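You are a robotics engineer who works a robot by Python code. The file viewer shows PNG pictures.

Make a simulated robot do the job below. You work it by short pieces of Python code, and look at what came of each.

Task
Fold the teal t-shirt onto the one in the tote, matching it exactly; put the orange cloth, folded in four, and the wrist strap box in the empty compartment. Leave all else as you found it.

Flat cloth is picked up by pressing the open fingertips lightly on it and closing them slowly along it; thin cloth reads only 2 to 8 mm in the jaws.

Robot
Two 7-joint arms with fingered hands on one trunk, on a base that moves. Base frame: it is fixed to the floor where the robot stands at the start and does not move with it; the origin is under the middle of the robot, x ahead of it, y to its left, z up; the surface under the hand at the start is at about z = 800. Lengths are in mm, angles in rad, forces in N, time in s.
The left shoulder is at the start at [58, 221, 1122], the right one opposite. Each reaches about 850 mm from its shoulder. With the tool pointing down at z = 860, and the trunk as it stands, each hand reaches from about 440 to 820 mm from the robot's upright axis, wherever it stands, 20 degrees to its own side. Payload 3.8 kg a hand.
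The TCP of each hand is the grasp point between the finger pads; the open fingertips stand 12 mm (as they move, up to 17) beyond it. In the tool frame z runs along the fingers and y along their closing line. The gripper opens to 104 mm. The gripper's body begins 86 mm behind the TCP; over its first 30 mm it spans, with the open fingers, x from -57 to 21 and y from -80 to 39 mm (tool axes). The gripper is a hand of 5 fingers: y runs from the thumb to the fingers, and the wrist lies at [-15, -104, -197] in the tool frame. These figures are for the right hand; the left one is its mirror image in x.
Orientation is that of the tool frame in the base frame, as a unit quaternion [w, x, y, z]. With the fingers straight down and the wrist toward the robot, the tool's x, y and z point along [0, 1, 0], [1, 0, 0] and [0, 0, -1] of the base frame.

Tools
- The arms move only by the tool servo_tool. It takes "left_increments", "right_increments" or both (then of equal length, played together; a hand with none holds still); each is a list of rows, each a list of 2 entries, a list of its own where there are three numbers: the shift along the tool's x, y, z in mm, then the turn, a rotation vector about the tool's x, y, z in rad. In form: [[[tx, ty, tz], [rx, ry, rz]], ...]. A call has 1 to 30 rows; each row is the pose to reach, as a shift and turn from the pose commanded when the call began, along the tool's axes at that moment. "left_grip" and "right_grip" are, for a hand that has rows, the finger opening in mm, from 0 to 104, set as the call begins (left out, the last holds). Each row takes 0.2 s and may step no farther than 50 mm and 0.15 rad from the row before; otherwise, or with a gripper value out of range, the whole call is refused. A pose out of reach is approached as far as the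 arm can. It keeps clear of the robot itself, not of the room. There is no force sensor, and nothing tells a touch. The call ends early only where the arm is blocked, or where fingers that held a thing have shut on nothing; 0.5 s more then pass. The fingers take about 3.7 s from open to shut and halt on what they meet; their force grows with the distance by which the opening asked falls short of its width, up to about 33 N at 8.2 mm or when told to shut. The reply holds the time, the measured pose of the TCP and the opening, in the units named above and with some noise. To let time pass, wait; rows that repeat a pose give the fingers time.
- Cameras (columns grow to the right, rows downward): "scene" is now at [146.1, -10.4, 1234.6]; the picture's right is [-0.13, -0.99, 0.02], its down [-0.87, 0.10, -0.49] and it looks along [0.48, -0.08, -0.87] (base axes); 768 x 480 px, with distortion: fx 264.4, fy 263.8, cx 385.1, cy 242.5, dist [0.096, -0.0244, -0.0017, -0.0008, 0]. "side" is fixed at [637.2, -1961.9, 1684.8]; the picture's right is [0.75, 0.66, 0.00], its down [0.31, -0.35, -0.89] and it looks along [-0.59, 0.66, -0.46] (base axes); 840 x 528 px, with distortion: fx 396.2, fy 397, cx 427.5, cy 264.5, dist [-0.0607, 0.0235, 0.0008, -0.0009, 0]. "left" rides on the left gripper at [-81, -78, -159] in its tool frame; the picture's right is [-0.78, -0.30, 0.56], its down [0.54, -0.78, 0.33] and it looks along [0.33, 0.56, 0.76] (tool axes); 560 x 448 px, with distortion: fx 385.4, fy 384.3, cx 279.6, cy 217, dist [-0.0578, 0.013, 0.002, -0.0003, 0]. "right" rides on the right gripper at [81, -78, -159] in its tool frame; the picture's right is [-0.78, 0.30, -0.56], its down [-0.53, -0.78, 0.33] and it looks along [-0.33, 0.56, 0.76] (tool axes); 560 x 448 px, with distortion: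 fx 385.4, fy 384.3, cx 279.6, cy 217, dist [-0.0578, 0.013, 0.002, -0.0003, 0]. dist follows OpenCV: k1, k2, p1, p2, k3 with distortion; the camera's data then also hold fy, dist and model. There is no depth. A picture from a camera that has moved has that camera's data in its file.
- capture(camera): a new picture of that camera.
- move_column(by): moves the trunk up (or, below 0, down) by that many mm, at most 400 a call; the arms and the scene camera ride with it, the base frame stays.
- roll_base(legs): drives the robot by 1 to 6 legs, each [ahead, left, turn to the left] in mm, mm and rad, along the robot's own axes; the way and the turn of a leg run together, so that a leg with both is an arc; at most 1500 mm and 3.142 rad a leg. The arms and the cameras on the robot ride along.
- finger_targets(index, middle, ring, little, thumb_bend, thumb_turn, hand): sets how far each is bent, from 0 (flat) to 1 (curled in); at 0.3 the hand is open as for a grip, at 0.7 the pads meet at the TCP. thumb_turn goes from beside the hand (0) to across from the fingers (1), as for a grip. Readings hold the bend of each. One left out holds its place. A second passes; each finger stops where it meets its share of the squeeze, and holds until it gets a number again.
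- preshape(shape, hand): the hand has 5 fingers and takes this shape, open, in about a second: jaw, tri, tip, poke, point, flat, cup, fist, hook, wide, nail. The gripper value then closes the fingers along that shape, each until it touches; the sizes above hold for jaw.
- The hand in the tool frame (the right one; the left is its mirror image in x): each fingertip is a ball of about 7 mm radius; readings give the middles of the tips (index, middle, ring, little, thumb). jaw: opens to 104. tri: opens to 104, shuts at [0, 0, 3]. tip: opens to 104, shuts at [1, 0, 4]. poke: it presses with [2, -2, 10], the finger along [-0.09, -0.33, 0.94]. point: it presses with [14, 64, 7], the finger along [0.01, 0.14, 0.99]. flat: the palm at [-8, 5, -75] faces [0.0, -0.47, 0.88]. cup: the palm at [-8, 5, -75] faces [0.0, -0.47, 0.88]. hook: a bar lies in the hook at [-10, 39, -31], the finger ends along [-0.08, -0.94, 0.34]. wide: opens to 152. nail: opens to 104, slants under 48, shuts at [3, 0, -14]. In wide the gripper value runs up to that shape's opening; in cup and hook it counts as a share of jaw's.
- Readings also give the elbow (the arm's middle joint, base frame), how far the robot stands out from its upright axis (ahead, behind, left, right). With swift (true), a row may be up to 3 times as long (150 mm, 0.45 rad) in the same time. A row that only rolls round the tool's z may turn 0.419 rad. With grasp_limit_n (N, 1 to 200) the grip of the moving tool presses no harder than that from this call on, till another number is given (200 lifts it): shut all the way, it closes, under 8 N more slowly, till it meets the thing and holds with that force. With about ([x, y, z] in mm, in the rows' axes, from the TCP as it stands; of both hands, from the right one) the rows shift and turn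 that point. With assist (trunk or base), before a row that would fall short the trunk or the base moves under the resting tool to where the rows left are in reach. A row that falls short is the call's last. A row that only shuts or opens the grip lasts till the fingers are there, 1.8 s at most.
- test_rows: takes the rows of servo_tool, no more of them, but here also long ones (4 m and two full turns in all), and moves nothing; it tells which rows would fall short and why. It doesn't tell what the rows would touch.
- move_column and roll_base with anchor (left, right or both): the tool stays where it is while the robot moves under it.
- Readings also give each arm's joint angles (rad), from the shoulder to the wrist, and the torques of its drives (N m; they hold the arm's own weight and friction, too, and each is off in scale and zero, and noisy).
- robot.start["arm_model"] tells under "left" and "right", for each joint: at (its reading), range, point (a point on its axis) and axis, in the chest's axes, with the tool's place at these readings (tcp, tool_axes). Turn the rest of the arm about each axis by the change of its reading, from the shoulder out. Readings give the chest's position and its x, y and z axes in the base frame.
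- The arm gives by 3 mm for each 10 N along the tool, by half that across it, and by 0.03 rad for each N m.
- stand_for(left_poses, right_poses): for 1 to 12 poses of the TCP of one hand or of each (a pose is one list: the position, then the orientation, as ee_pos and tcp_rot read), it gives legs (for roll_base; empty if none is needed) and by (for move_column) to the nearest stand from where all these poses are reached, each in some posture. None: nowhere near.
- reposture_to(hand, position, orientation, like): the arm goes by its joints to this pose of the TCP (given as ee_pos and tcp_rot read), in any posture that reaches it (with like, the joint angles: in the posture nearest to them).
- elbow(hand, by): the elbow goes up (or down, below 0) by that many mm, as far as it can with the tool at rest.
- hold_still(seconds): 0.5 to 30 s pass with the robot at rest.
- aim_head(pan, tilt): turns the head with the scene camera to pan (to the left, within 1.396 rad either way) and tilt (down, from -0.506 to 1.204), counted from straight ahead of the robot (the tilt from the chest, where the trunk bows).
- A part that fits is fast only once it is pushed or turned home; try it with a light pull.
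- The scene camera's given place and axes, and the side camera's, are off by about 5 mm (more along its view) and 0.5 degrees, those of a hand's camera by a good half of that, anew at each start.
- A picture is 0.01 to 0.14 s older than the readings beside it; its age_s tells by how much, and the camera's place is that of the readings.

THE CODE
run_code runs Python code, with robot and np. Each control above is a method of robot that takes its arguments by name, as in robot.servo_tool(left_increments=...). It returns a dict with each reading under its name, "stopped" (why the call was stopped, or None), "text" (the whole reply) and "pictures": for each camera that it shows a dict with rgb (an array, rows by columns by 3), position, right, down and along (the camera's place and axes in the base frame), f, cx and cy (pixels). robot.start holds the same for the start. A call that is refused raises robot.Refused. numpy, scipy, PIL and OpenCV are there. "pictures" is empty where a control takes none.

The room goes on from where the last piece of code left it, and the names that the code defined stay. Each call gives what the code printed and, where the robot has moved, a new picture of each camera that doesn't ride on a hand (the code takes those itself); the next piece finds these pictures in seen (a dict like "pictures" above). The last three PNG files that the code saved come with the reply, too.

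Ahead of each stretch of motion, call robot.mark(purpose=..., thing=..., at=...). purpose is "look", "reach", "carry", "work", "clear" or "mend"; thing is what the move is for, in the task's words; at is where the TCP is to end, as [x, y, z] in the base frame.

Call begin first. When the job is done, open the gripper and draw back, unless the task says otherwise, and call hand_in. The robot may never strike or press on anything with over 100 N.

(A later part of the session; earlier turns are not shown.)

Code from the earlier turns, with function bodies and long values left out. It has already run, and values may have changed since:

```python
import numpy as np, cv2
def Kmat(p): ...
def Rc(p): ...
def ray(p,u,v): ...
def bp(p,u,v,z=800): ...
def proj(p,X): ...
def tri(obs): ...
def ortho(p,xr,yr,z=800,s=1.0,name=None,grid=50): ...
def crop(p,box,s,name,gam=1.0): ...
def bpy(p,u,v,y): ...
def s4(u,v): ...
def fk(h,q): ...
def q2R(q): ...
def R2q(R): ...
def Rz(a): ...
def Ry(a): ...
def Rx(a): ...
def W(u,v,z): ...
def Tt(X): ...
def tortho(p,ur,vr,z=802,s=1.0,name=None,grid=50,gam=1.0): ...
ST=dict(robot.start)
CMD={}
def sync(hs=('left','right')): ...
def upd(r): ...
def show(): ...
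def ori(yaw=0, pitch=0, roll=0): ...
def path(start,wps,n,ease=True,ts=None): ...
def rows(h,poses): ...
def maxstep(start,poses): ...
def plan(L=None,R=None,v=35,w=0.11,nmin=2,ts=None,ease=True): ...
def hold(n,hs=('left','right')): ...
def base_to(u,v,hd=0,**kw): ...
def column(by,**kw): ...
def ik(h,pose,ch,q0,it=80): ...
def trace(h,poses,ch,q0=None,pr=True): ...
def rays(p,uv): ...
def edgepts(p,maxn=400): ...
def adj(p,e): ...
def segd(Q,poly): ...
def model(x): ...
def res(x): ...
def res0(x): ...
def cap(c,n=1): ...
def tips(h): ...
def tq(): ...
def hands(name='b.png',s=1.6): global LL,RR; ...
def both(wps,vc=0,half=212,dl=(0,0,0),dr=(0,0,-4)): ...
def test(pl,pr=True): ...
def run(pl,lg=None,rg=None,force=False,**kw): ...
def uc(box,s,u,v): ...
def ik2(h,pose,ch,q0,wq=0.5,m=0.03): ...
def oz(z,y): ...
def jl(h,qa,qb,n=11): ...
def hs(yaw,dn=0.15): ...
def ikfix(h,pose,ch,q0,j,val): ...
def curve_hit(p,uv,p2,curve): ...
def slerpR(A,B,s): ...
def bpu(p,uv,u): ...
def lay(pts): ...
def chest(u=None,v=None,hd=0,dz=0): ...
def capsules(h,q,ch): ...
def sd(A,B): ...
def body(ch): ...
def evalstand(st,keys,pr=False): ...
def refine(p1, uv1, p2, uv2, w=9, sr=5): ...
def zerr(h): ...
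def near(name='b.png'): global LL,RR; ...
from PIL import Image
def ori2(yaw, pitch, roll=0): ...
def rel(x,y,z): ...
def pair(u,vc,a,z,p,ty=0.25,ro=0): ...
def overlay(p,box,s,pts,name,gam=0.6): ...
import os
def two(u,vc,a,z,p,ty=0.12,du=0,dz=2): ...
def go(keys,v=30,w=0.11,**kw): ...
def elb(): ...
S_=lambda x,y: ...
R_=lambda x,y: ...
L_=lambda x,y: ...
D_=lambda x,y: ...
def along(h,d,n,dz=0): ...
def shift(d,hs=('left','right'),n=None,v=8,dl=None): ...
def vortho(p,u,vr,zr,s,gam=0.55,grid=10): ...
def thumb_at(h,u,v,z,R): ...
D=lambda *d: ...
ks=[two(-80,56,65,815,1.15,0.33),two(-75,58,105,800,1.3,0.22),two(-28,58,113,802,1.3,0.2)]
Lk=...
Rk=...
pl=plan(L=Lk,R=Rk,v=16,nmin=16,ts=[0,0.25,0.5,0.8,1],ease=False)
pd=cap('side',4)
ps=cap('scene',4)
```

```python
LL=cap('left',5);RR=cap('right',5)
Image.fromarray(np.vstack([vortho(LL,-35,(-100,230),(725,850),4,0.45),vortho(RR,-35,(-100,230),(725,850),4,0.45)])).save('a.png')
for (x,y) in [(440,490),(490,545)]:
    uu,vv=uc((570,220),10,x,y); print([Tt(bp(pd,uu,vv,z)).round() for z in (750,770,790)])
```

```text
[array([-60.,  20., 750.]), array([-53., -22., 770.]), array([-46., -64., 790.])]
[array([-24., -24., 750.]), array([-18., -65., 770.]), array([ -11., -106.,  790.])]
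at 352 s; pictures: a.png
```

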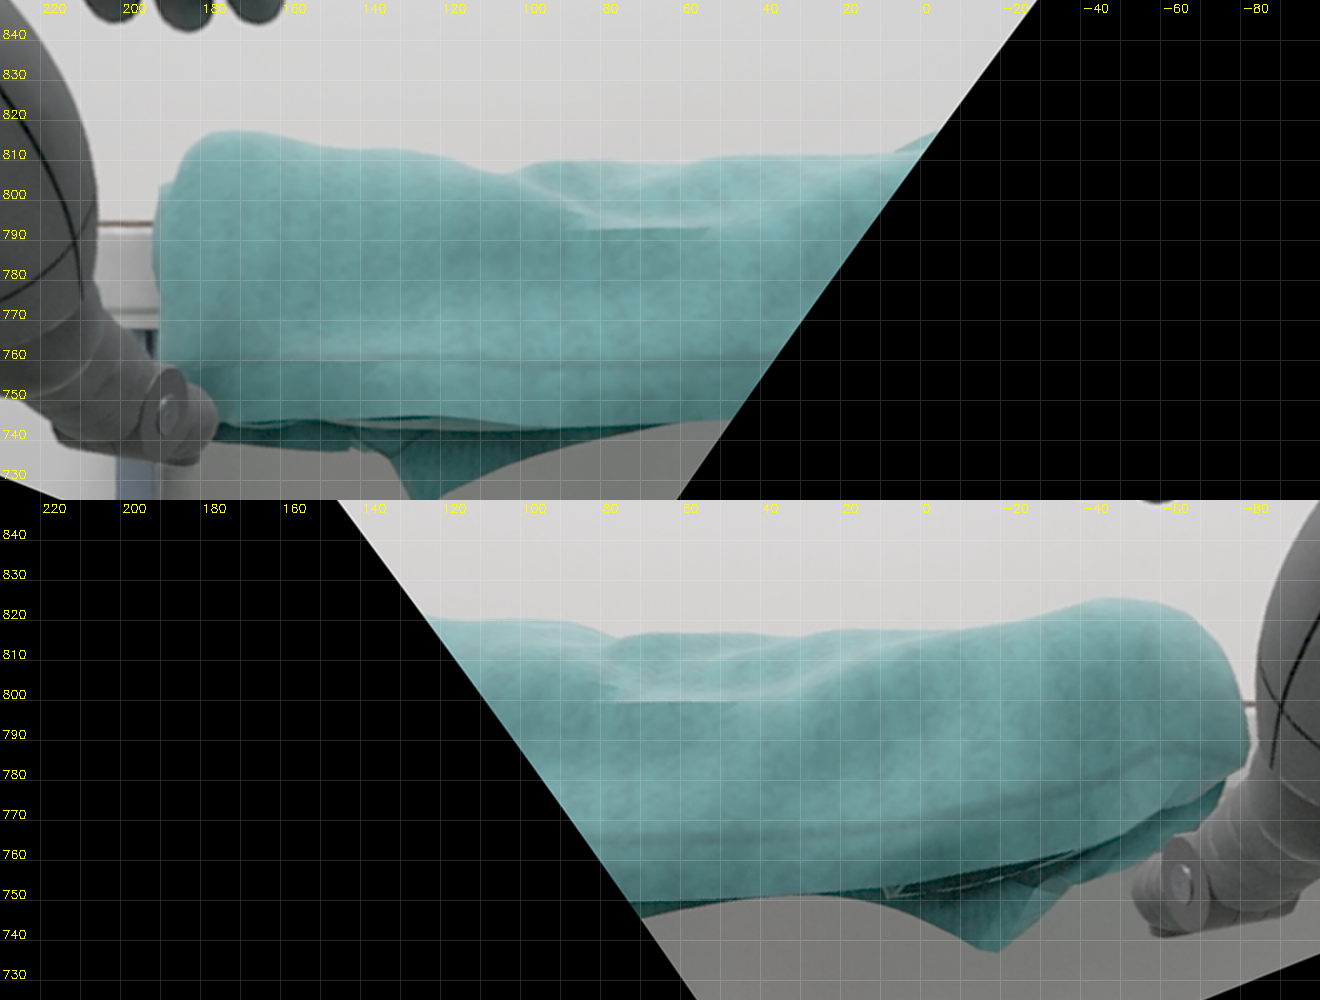

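```python
robot.mark(purpose='mend',thing='teal t-shirt (set the fold length)',at=W(172,66,830).round().tolist())
def fing_at(h,u,v,z,R):
    t=np.array(ST[h+'_fingertips'])[:2].mean(0); return (W(u,v,z)-R@t,R)
Rl=ori2(-0.2,-0.18); Rr=ori2(0.2,-0.18)
Lk=[(W(-85,168,850),ori2(-0.2,1.1)),(W(0,168,905),ori2(-0.2,0.5)),fing_at('left',168,165,870,ori2(-0.2,-0.1)),fing_at('left',174,165,832,Rl)]
Rk=[(W(-85,-45,853),ori2(0.2,1.1)),(W(5,-40,905),ori2(0.2,0.5)),fing_at('right',188,-30,870,ori2(0.2,-0.1)),fing_at('right',194,-30,830,Rr)]
pl=plan(L=Lk,R=Rk,v=32,w=0.12); print(len(pl['left'])); run(pl)
run(plan(L=[fing_at('left',174,165,819,Rl)],R=[fing_at('right',194,-30,816.5,Rr)],v=5)); show(); print(tips('left'),tips('right'))
hands('b.png')
```

```text
18
left T [126.8 172.7 833.7] err [-1.1  0.8  2.2] rot err 0.006 open 79.9 q [ 1.09  0.39 -0.82  1.39  0.67 -1.42  0.45]
right T [147.6 -36.9 830.8] err [0.  0.1 2. ] rot err 0.009 open 81.8 q [ 1.05  0.29 -0.68  1.28  0.56 -1.43  0.34]
base [-495.7   71.3] 0.004 t 357.4 trunk [-207.0, 249.0]
[[171.4 157.8 821.1]
 [174.5 174.  821.6]
 [179.5 189.6 825.4]
 [184.4 204.8 840.5]
 [ 78.8 182.7 839.4]] [[192.6 -21.3 818.8]
 [195.6 -38.3 819. ]
 [199.9 -54.4 823.2]
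 [204.5 -68.6 835.8]
 [ 99.7 -45.9 836.5]]
at 358 s; pictures: scene, side, b.png
```

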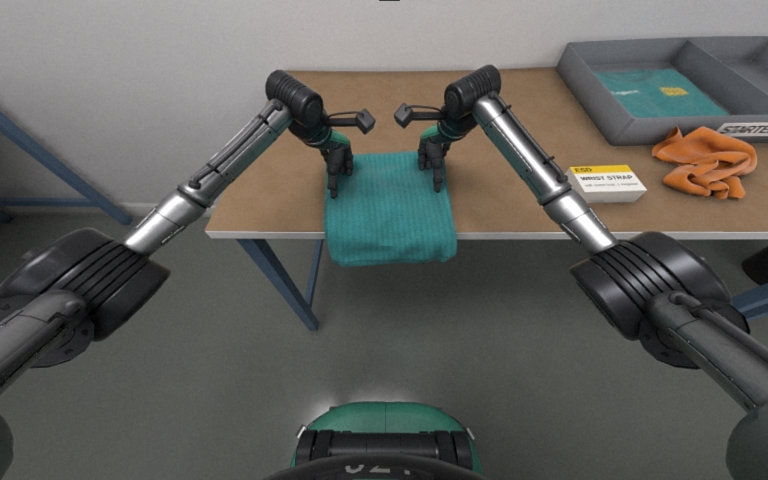

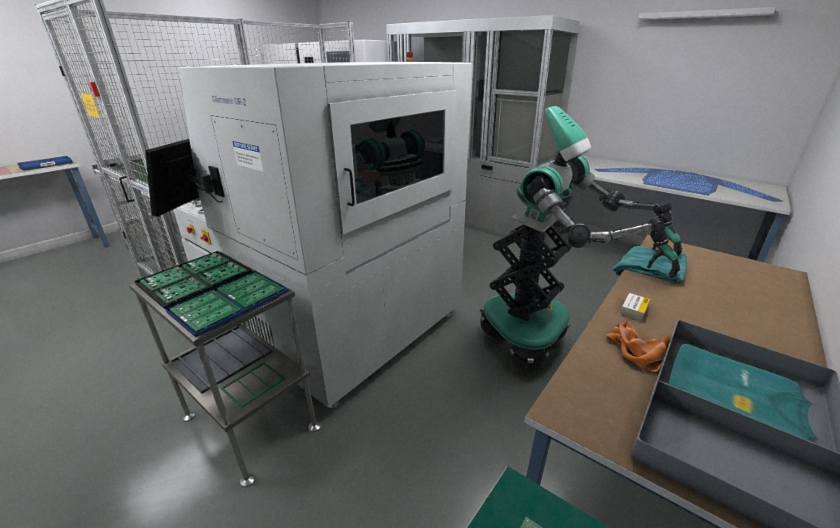

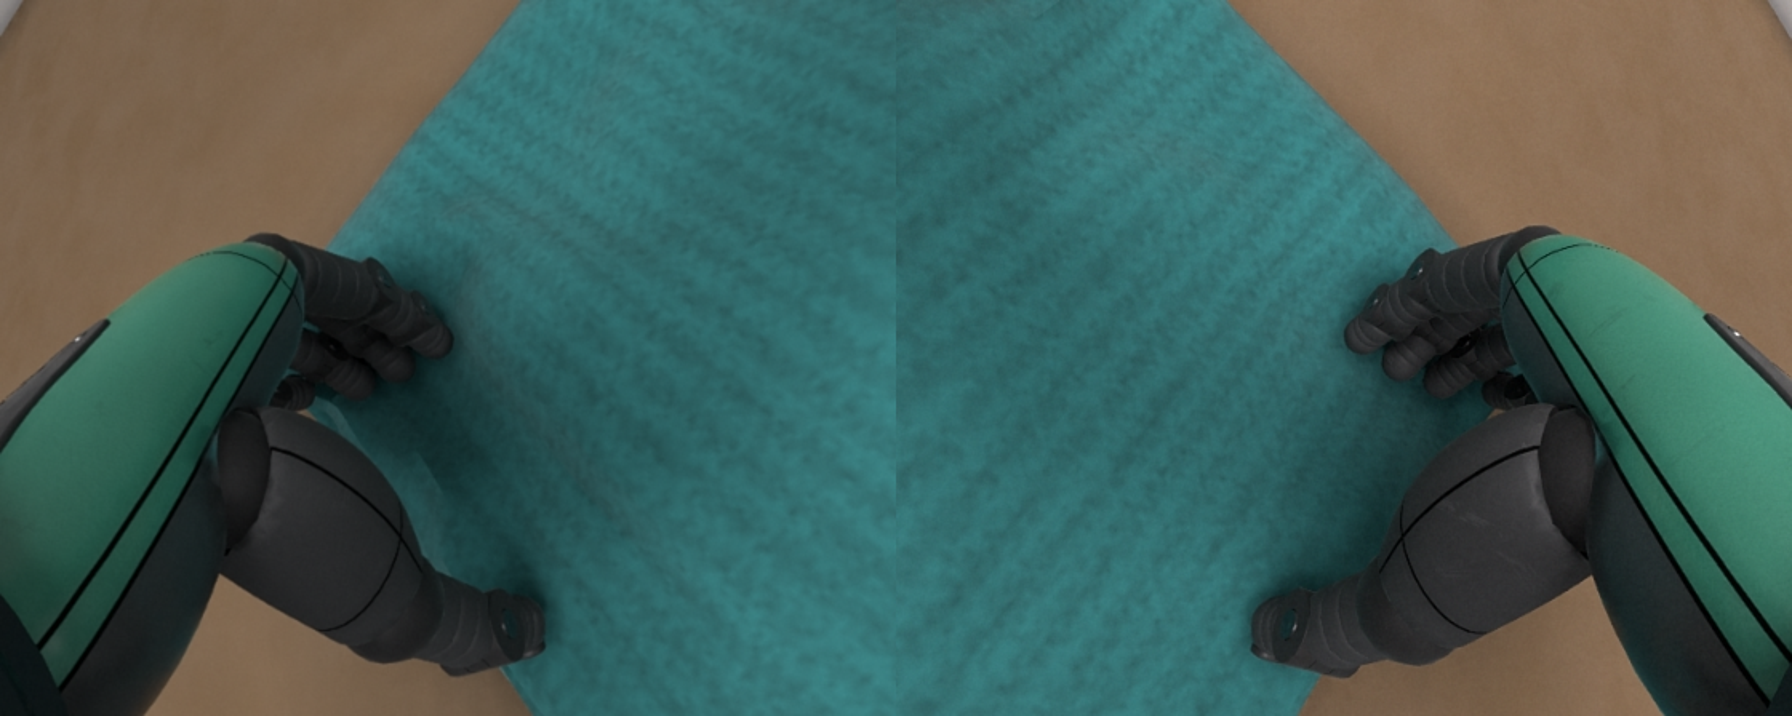

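```python
run(plan(L=[(CMD['left'][0]+D(42,1,0.3),CMD['left'][1])],R=[(CMD['right'][0]+D(32,1,0.3),CMD['right'][1])],v=8)); show()
pd=cap('side',4); tortho(pd,(-100,400),(-130,280),820,1.6,'a.png',gam=0.7)
ps=cap('scene',4); tortho(ps,(-100,400),(-130,280),815,1.6,'c.png',gam=0.7)
Image.fromarray(np.hstack([np.array(Image.open('a.png').convert('RGB')),np.array(Image.open('c.png').convert('RGB'))])).save('a.png'); os.remove('c.png')
crop(pd,(590,220,720,300),10,'b.png',0.7)
```

```text
left T [167.7 173.8 833.4] err [-2.2  0.8  1.6] rot err 0.006 open 79.5 q [ 1.18  0.29 -0.82  1.13  0.68 -1.35  0.35]
right T [178.4 -35.2 830.8] err [-1.2  0.9  1.7] rot err 0.005 open 81.8 q [ 1.14  0.21 -0.68  1.07  0.56 -1.36  0.27]
base [-495.7   71.3] 0.004 t 359.4 trunk [-207.0, 249.0]
at 360 s; pictures: scene, side, a.png, b.png
```

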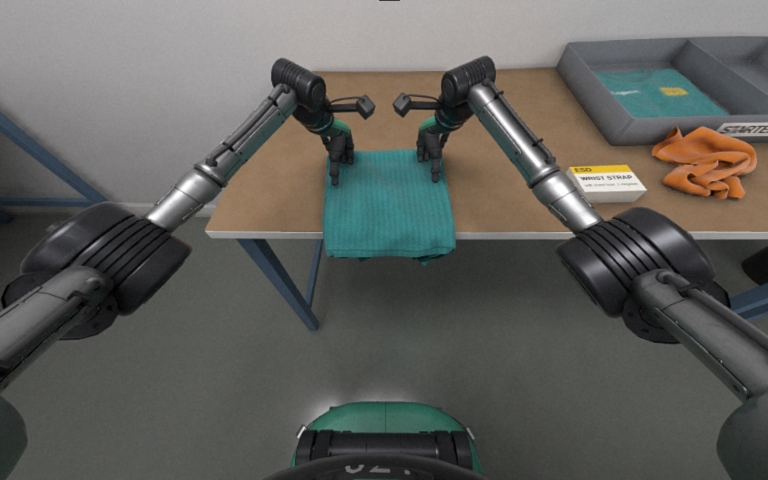

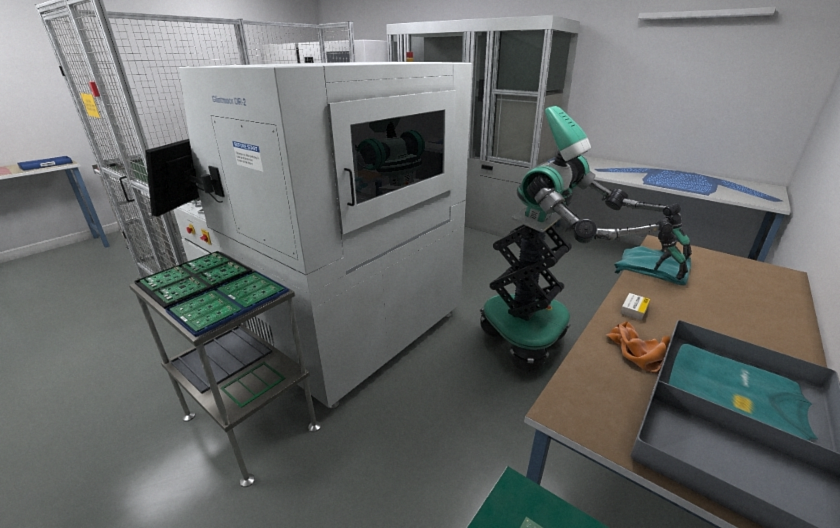

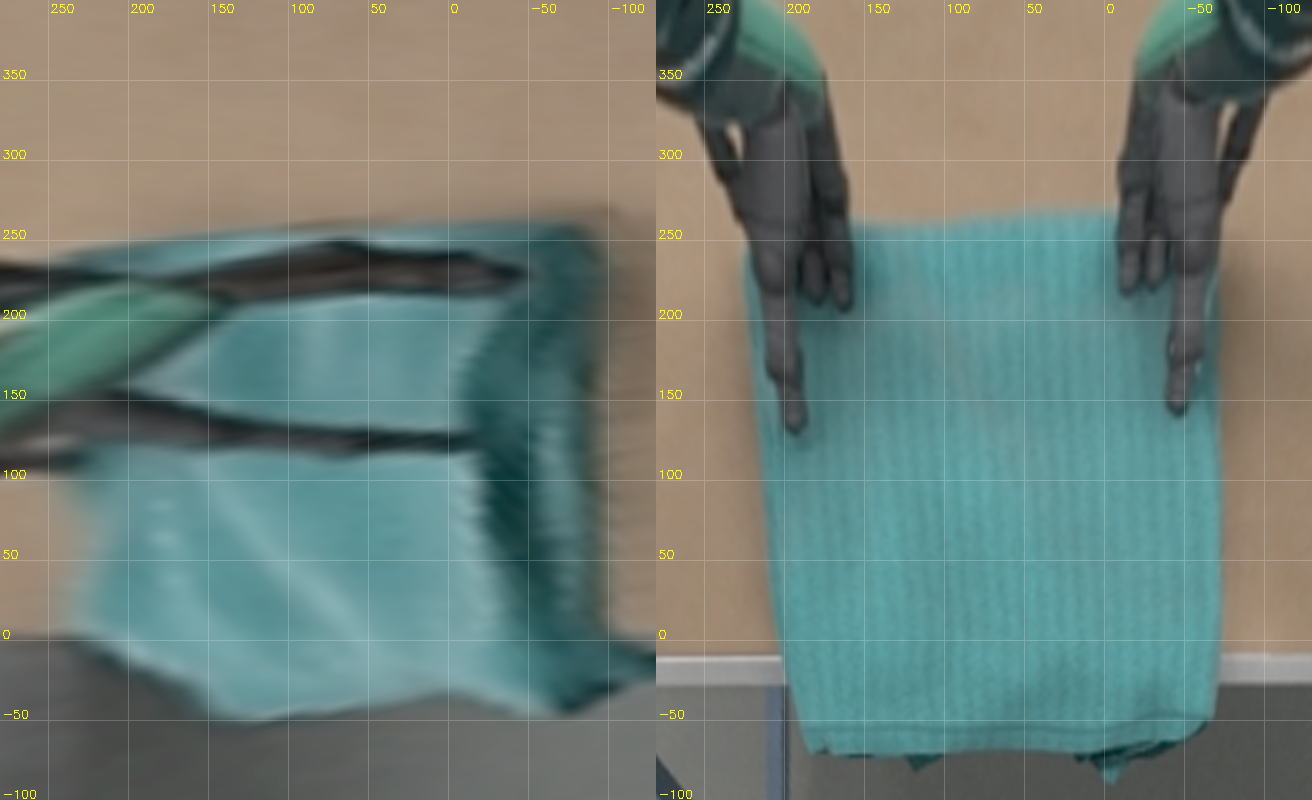

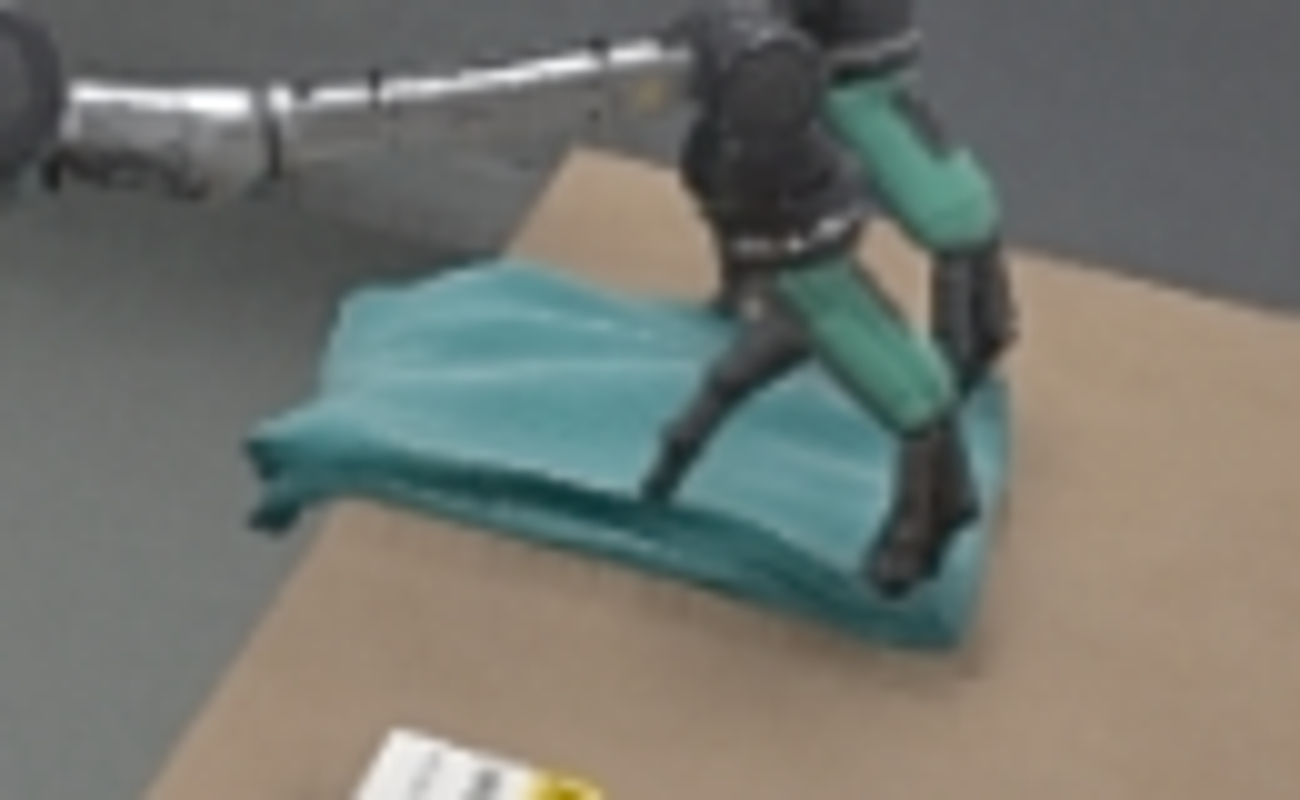

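```python
robot.mark(purpose='reach',thing='teal t-shirt shoulders',at=W(-14,61,815).round().tolist())
Lk=[(W(165,173,870),ori2(-0.2,-0.12)),(W(20,170,905),ori2(-0.2,0.5)),(W(-85,169,855),ori2(-0.2,1.1)),(W(-72,169,786),ori2(-0.2,1.33))]
Rk=[(W(176,-36,868),ori2(0.2,-0.12)),(W(25,-42,905),ori2(0.2,0.5)),(W(-85,-47,858),ori2(0.2,1.1)),(W(-72,-47,794),ori2(0.2,1.33))]
pl=plan(L=Lk,R=Rk,v=34,w=0.125); print(len(pl['left'])); run(pl,lg=104,rg=104); show(); elb(); print(tips('left'),tips('right'))
LL=cap('left',5);RR=cap('right',5)
Image.fromarray(np.vstack([vortho(LL,-28,(-100,230),(715,850),4,0.45),vortho(RR,-28,(-100,230),(715,850),4,0.45)])).save('a.png')
pd=cap('side',4); crop(pd,(570,220,700,300),10,'b.png',0.7)
```

```text
18
left T [-73.3 170.  787.1] err [-1.3  1.   1.1] rot err 0.003 open 104.0 q [ 0.08  0.74 -1.01  1.82 -2.01 -1.14  2.34]
right T [-72.6 -47.  793.5] err [-0.6  0.  -0.5] rot err 0.004 open 95.8 q [-0.14  0.65 -0.73  1.85 -2.2  -1.    2.44]
base [-495.8   71.4] 0.004 t 364.5 trunk [-207.0, 249.0]
elbows [-444.  466.  894.] [-486. -315.  888.]
[[-57.8 160.3 843.6]
 [-53.6 177.7 843.2]
 [-54.1 193.7 845.2]
 [-68.5 212.5 843.6]
 [-85.7 172.8 728.5]] [[-58.3 -36.7 850.4]
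 [-53.  -53.9 849.6]
 [-53.5 -70.5 852.2]
 [-68.4 -90.3 853.1]
 [-84.5 -49.2 735.1]]
at 373 s; pictures: scene, side, a.png, b.png
```

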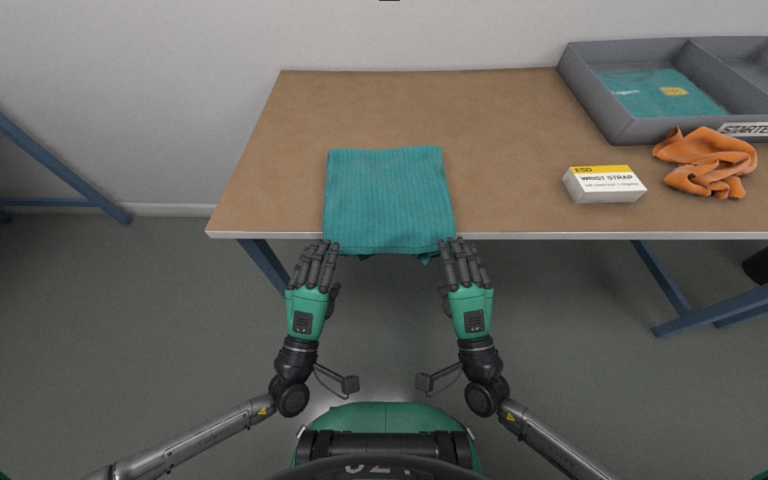

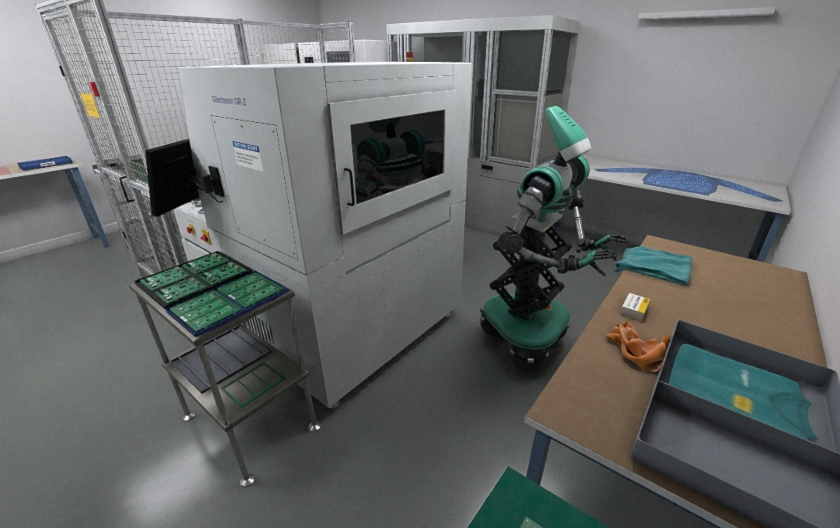

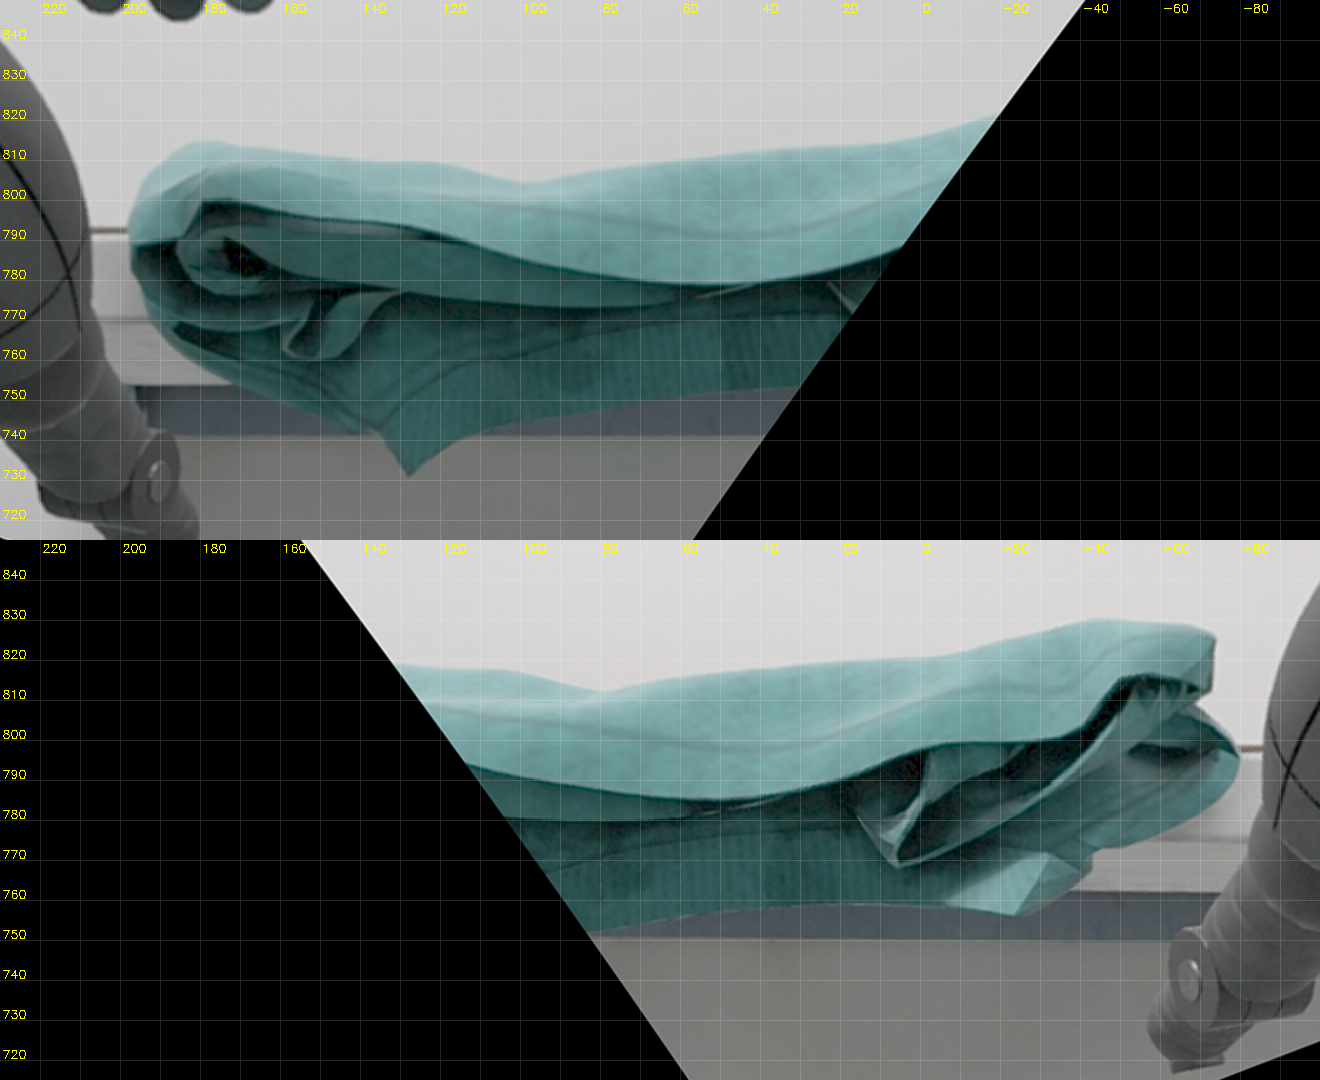

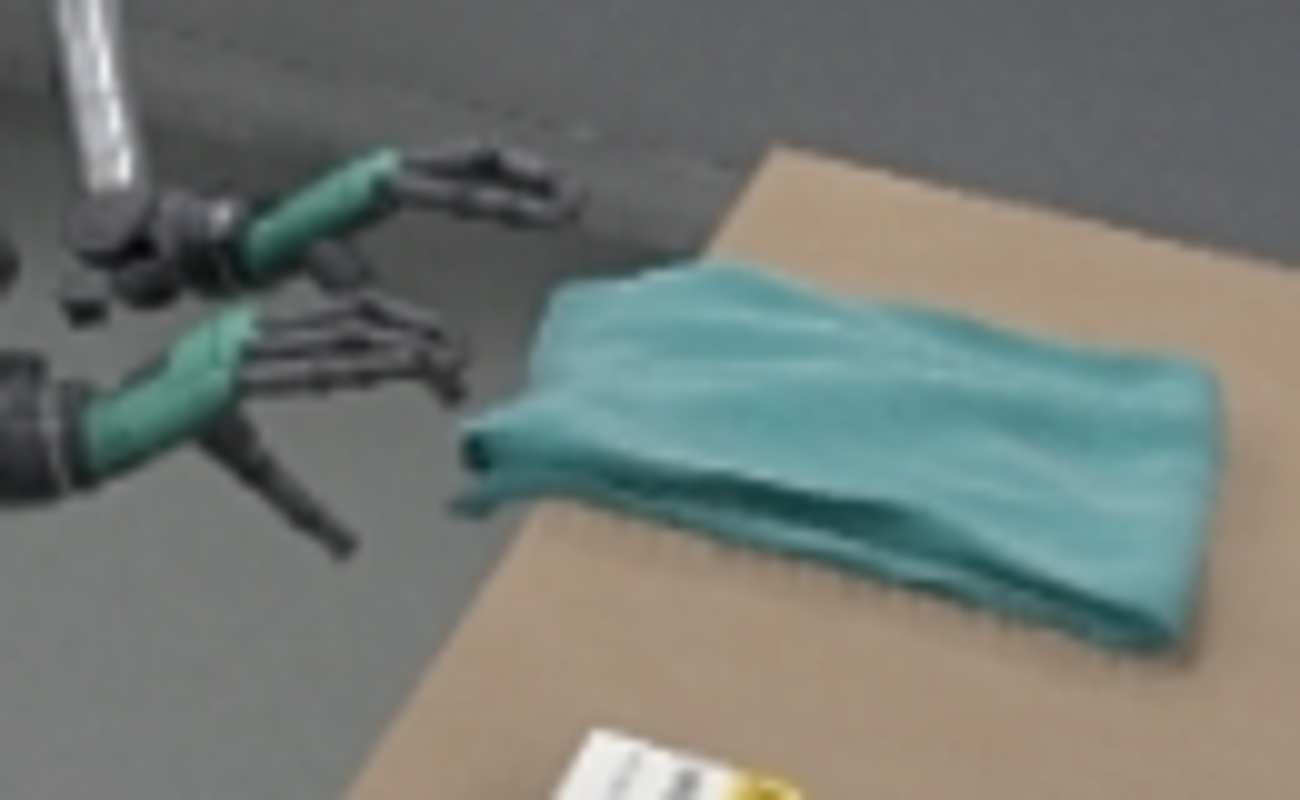

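```python
Rl=ori2(-0.18,1.33); Rr=ori2(0.18,1.33)
run(plan(L=[(W(-4,170,787),Rl)],R=[(W(-4,-46,797),Rr)],v=18))
Lk=[(W(-6,170,795),Rl),(W(-12,170,809),Rl),(W(-9,170,819),Rl)]
Rk=[(W(-6,-46,803),Rr),(W(-12,-46,814),Rr),(W(-8,-46,823),Rr)]
pl={'left':path(CMD['left'],Lk,19,False,[0,1.2,2.6,3.8]),'right':path(CMD['right'],Rk,19,False,[0,1.2,2.6,3.8])}
for h in pl: pl[h]+= [pl[h][-1]]*3
run(pl,lg=0,rg=0,grasp_limit_n=18); show(); print(tips('left'),tips('right'))
hands('b.png'); pd=cap('side',4); crop(pd,(570,220,700,300),10,'a.png',0.7)
```

```text
left T [-10.7 170.7 819.6] err [-1.7  0.7  0.6] rot err 0.005 open 0.0 q [ 0.18  0.7  -0.94  1.83 -1.9  -1.    2.29]
right T [ -8.7 -46.1 822.3] err [-0.7 -0.1 -0.7] rot err 0.005 open 0.0 q [-0.02  0.59 -0.66  1.84 -2.12 -0.84  2.4 ]
base [-495.7   71.3] 0.004 t 381.9 trunk [-207.0, 249.0]
[[ -7.2 166.1 822.6]
 [ -3.3 181.4 822.1]
 [ -4.5 196.5 819. ]
 [ -5.5 213.7 860.2]
 [-11.9 169.9 803.7]] [[ -3.7 -40.9 825.8]
 [ -0.3 -56.6 826.1]
 [ -3.3 -72.5 821.9]
 [-12.6 -89.6 827.6]
 [ -7.8 -46.6 807.4]]
at 384 s; pictures: scene, side, b.png, a.png
```

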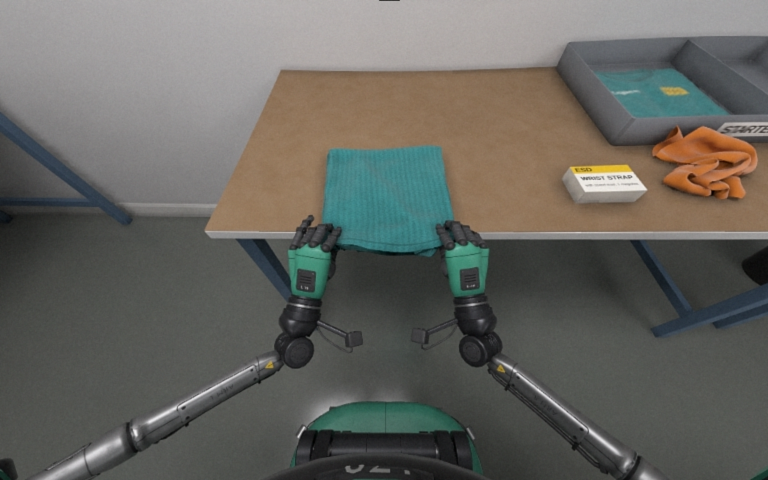

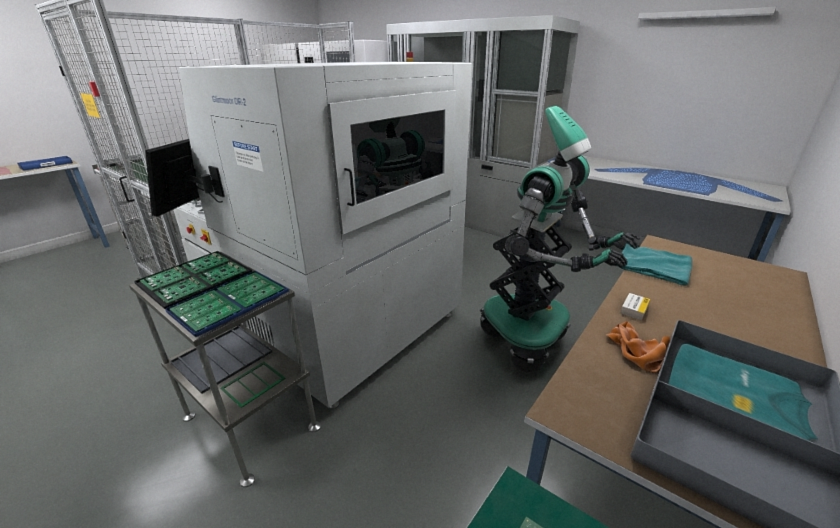

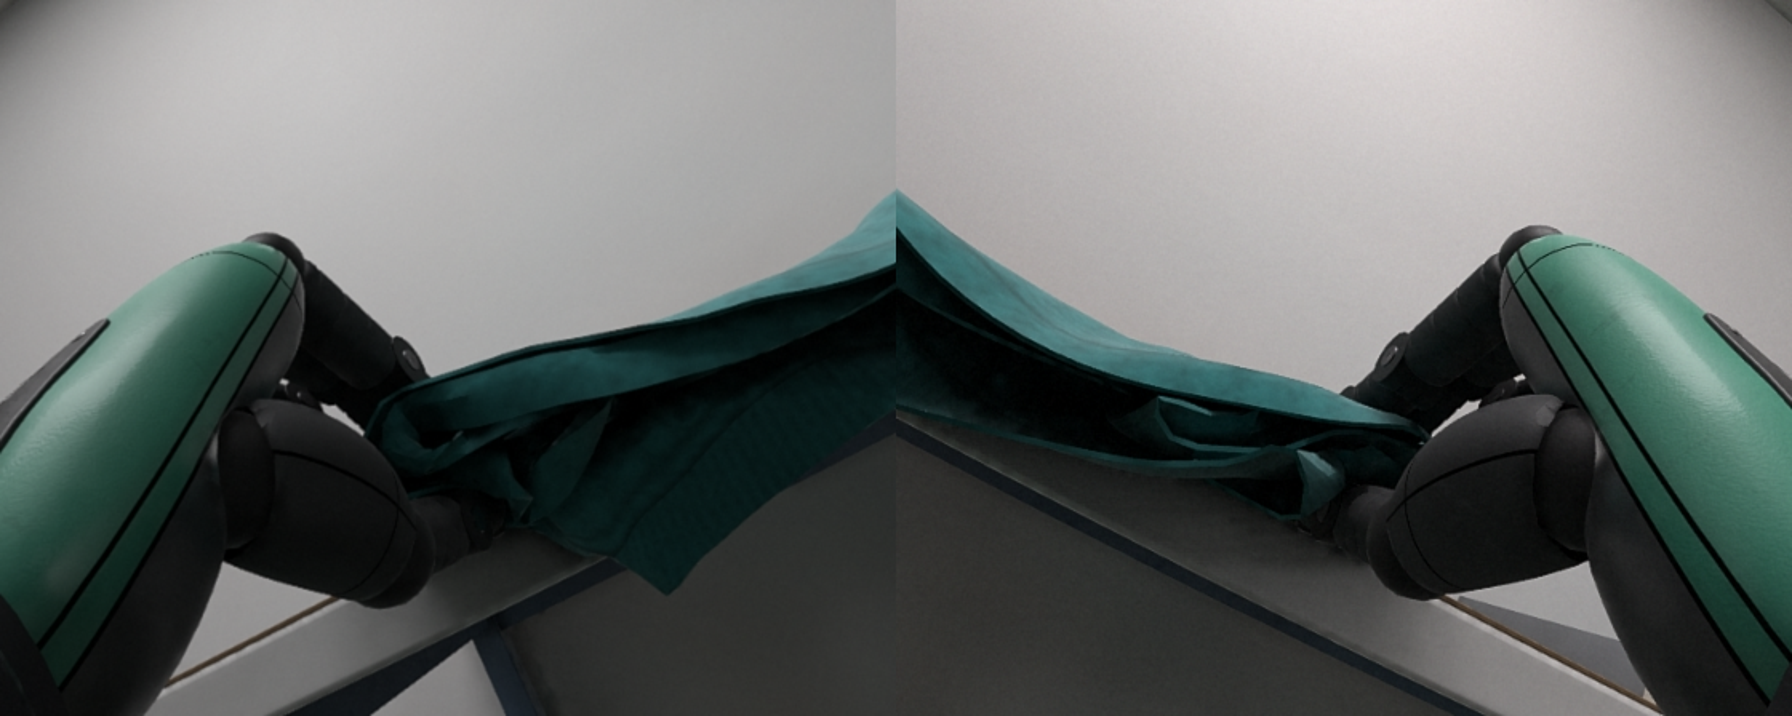

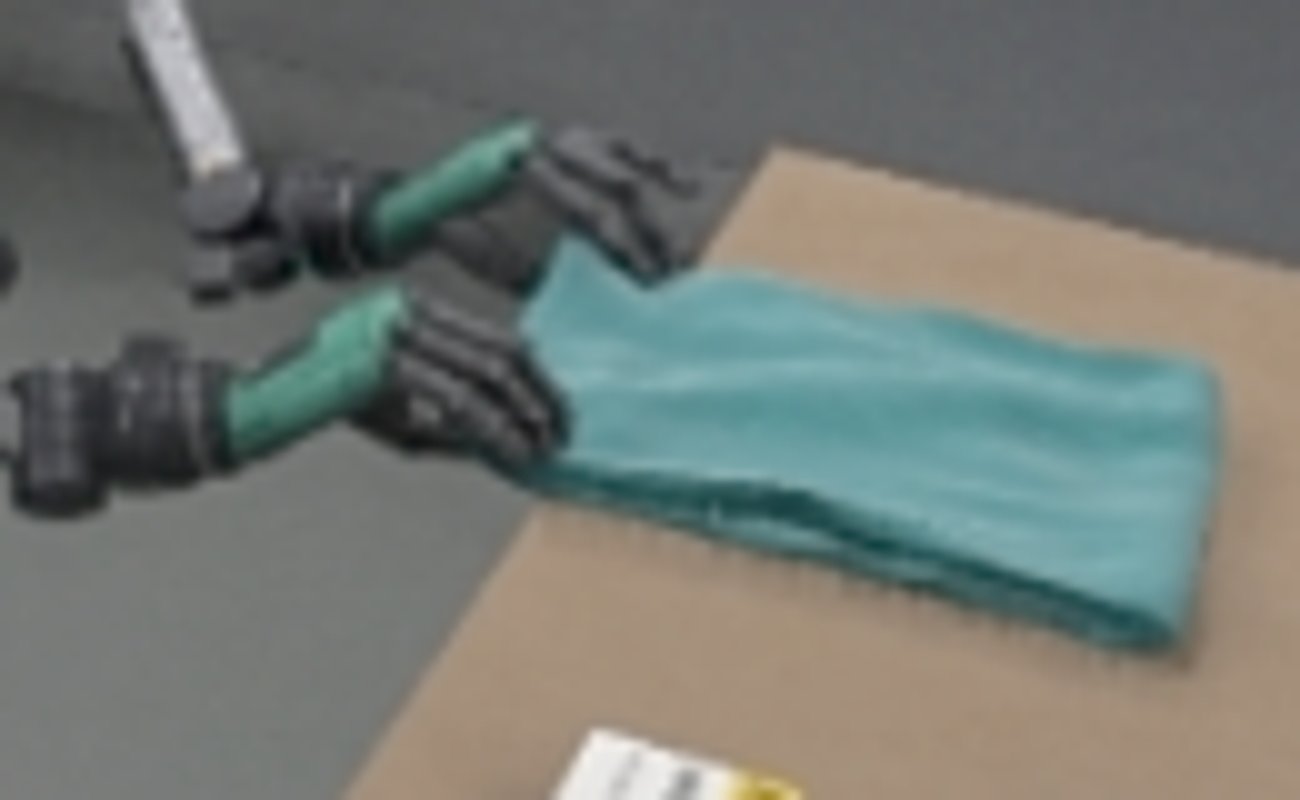

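```python
robot.mark(purpose='carry',thing='teal t-shirt',at=W(570,-683,850).round().tolist())
Lk=[(W(0,170,870),ori2(-0.18,1.2)),(W(30,171,980),ori2(-0.2,0.8)),(W(40,171,1090),ori2(-0.22,0.5)),(W(35,171,1200),ori2(-0.22,0.4))]
Rk=[(W(1,-46,873),ori2(0.18,1.2)),(W(30,-47,983),ori2(0.2,0.8)),(W(40,-47,1093),ori2(0.22,0.5)),(W(35,-47,1203),ori2(0.22,0.4))]
pl=plan(L=Lk,R=Rk,v=24); print(len(pl['left'])); run(pl); show(); elb()
r=robot.aim_head(pan=0.0,tilt=0.42); upd(r)
hands('b.png'); pd=cap('side',4); crop(pd,(560,110,740,290),6,'a.png',0.7)
ps=cap('scene',4); Image.fromarray(vortho(ps,25,(-140,260),(850,1280),2.2,0.7,grid=50)).save('c.png')
```

```text
27
left T [  34.8  171.9 1199.9] err [-0.2  0.9 -0.1] rot err 0.002 open 0.0 q [ 1.48  0.53 -0.56  2.03  0.78 -1.78  0.67]
right T [  34.3  -46.8 1202.2] err [-0.7  0.2 -0.8] rot err 0.007 open 0.0 q [ 1.43  0.52 -0.49  2.05  0.75 -1.82  0.62]
base [-495.8   71.4] 0.004 t 390.3 trunk [-207.0, 249.0]
elbows [-181.  425. 1085.] [-177. -285. 1074.]
at 392 s; pictures: scene, side, b.png, a.png, c.png
```

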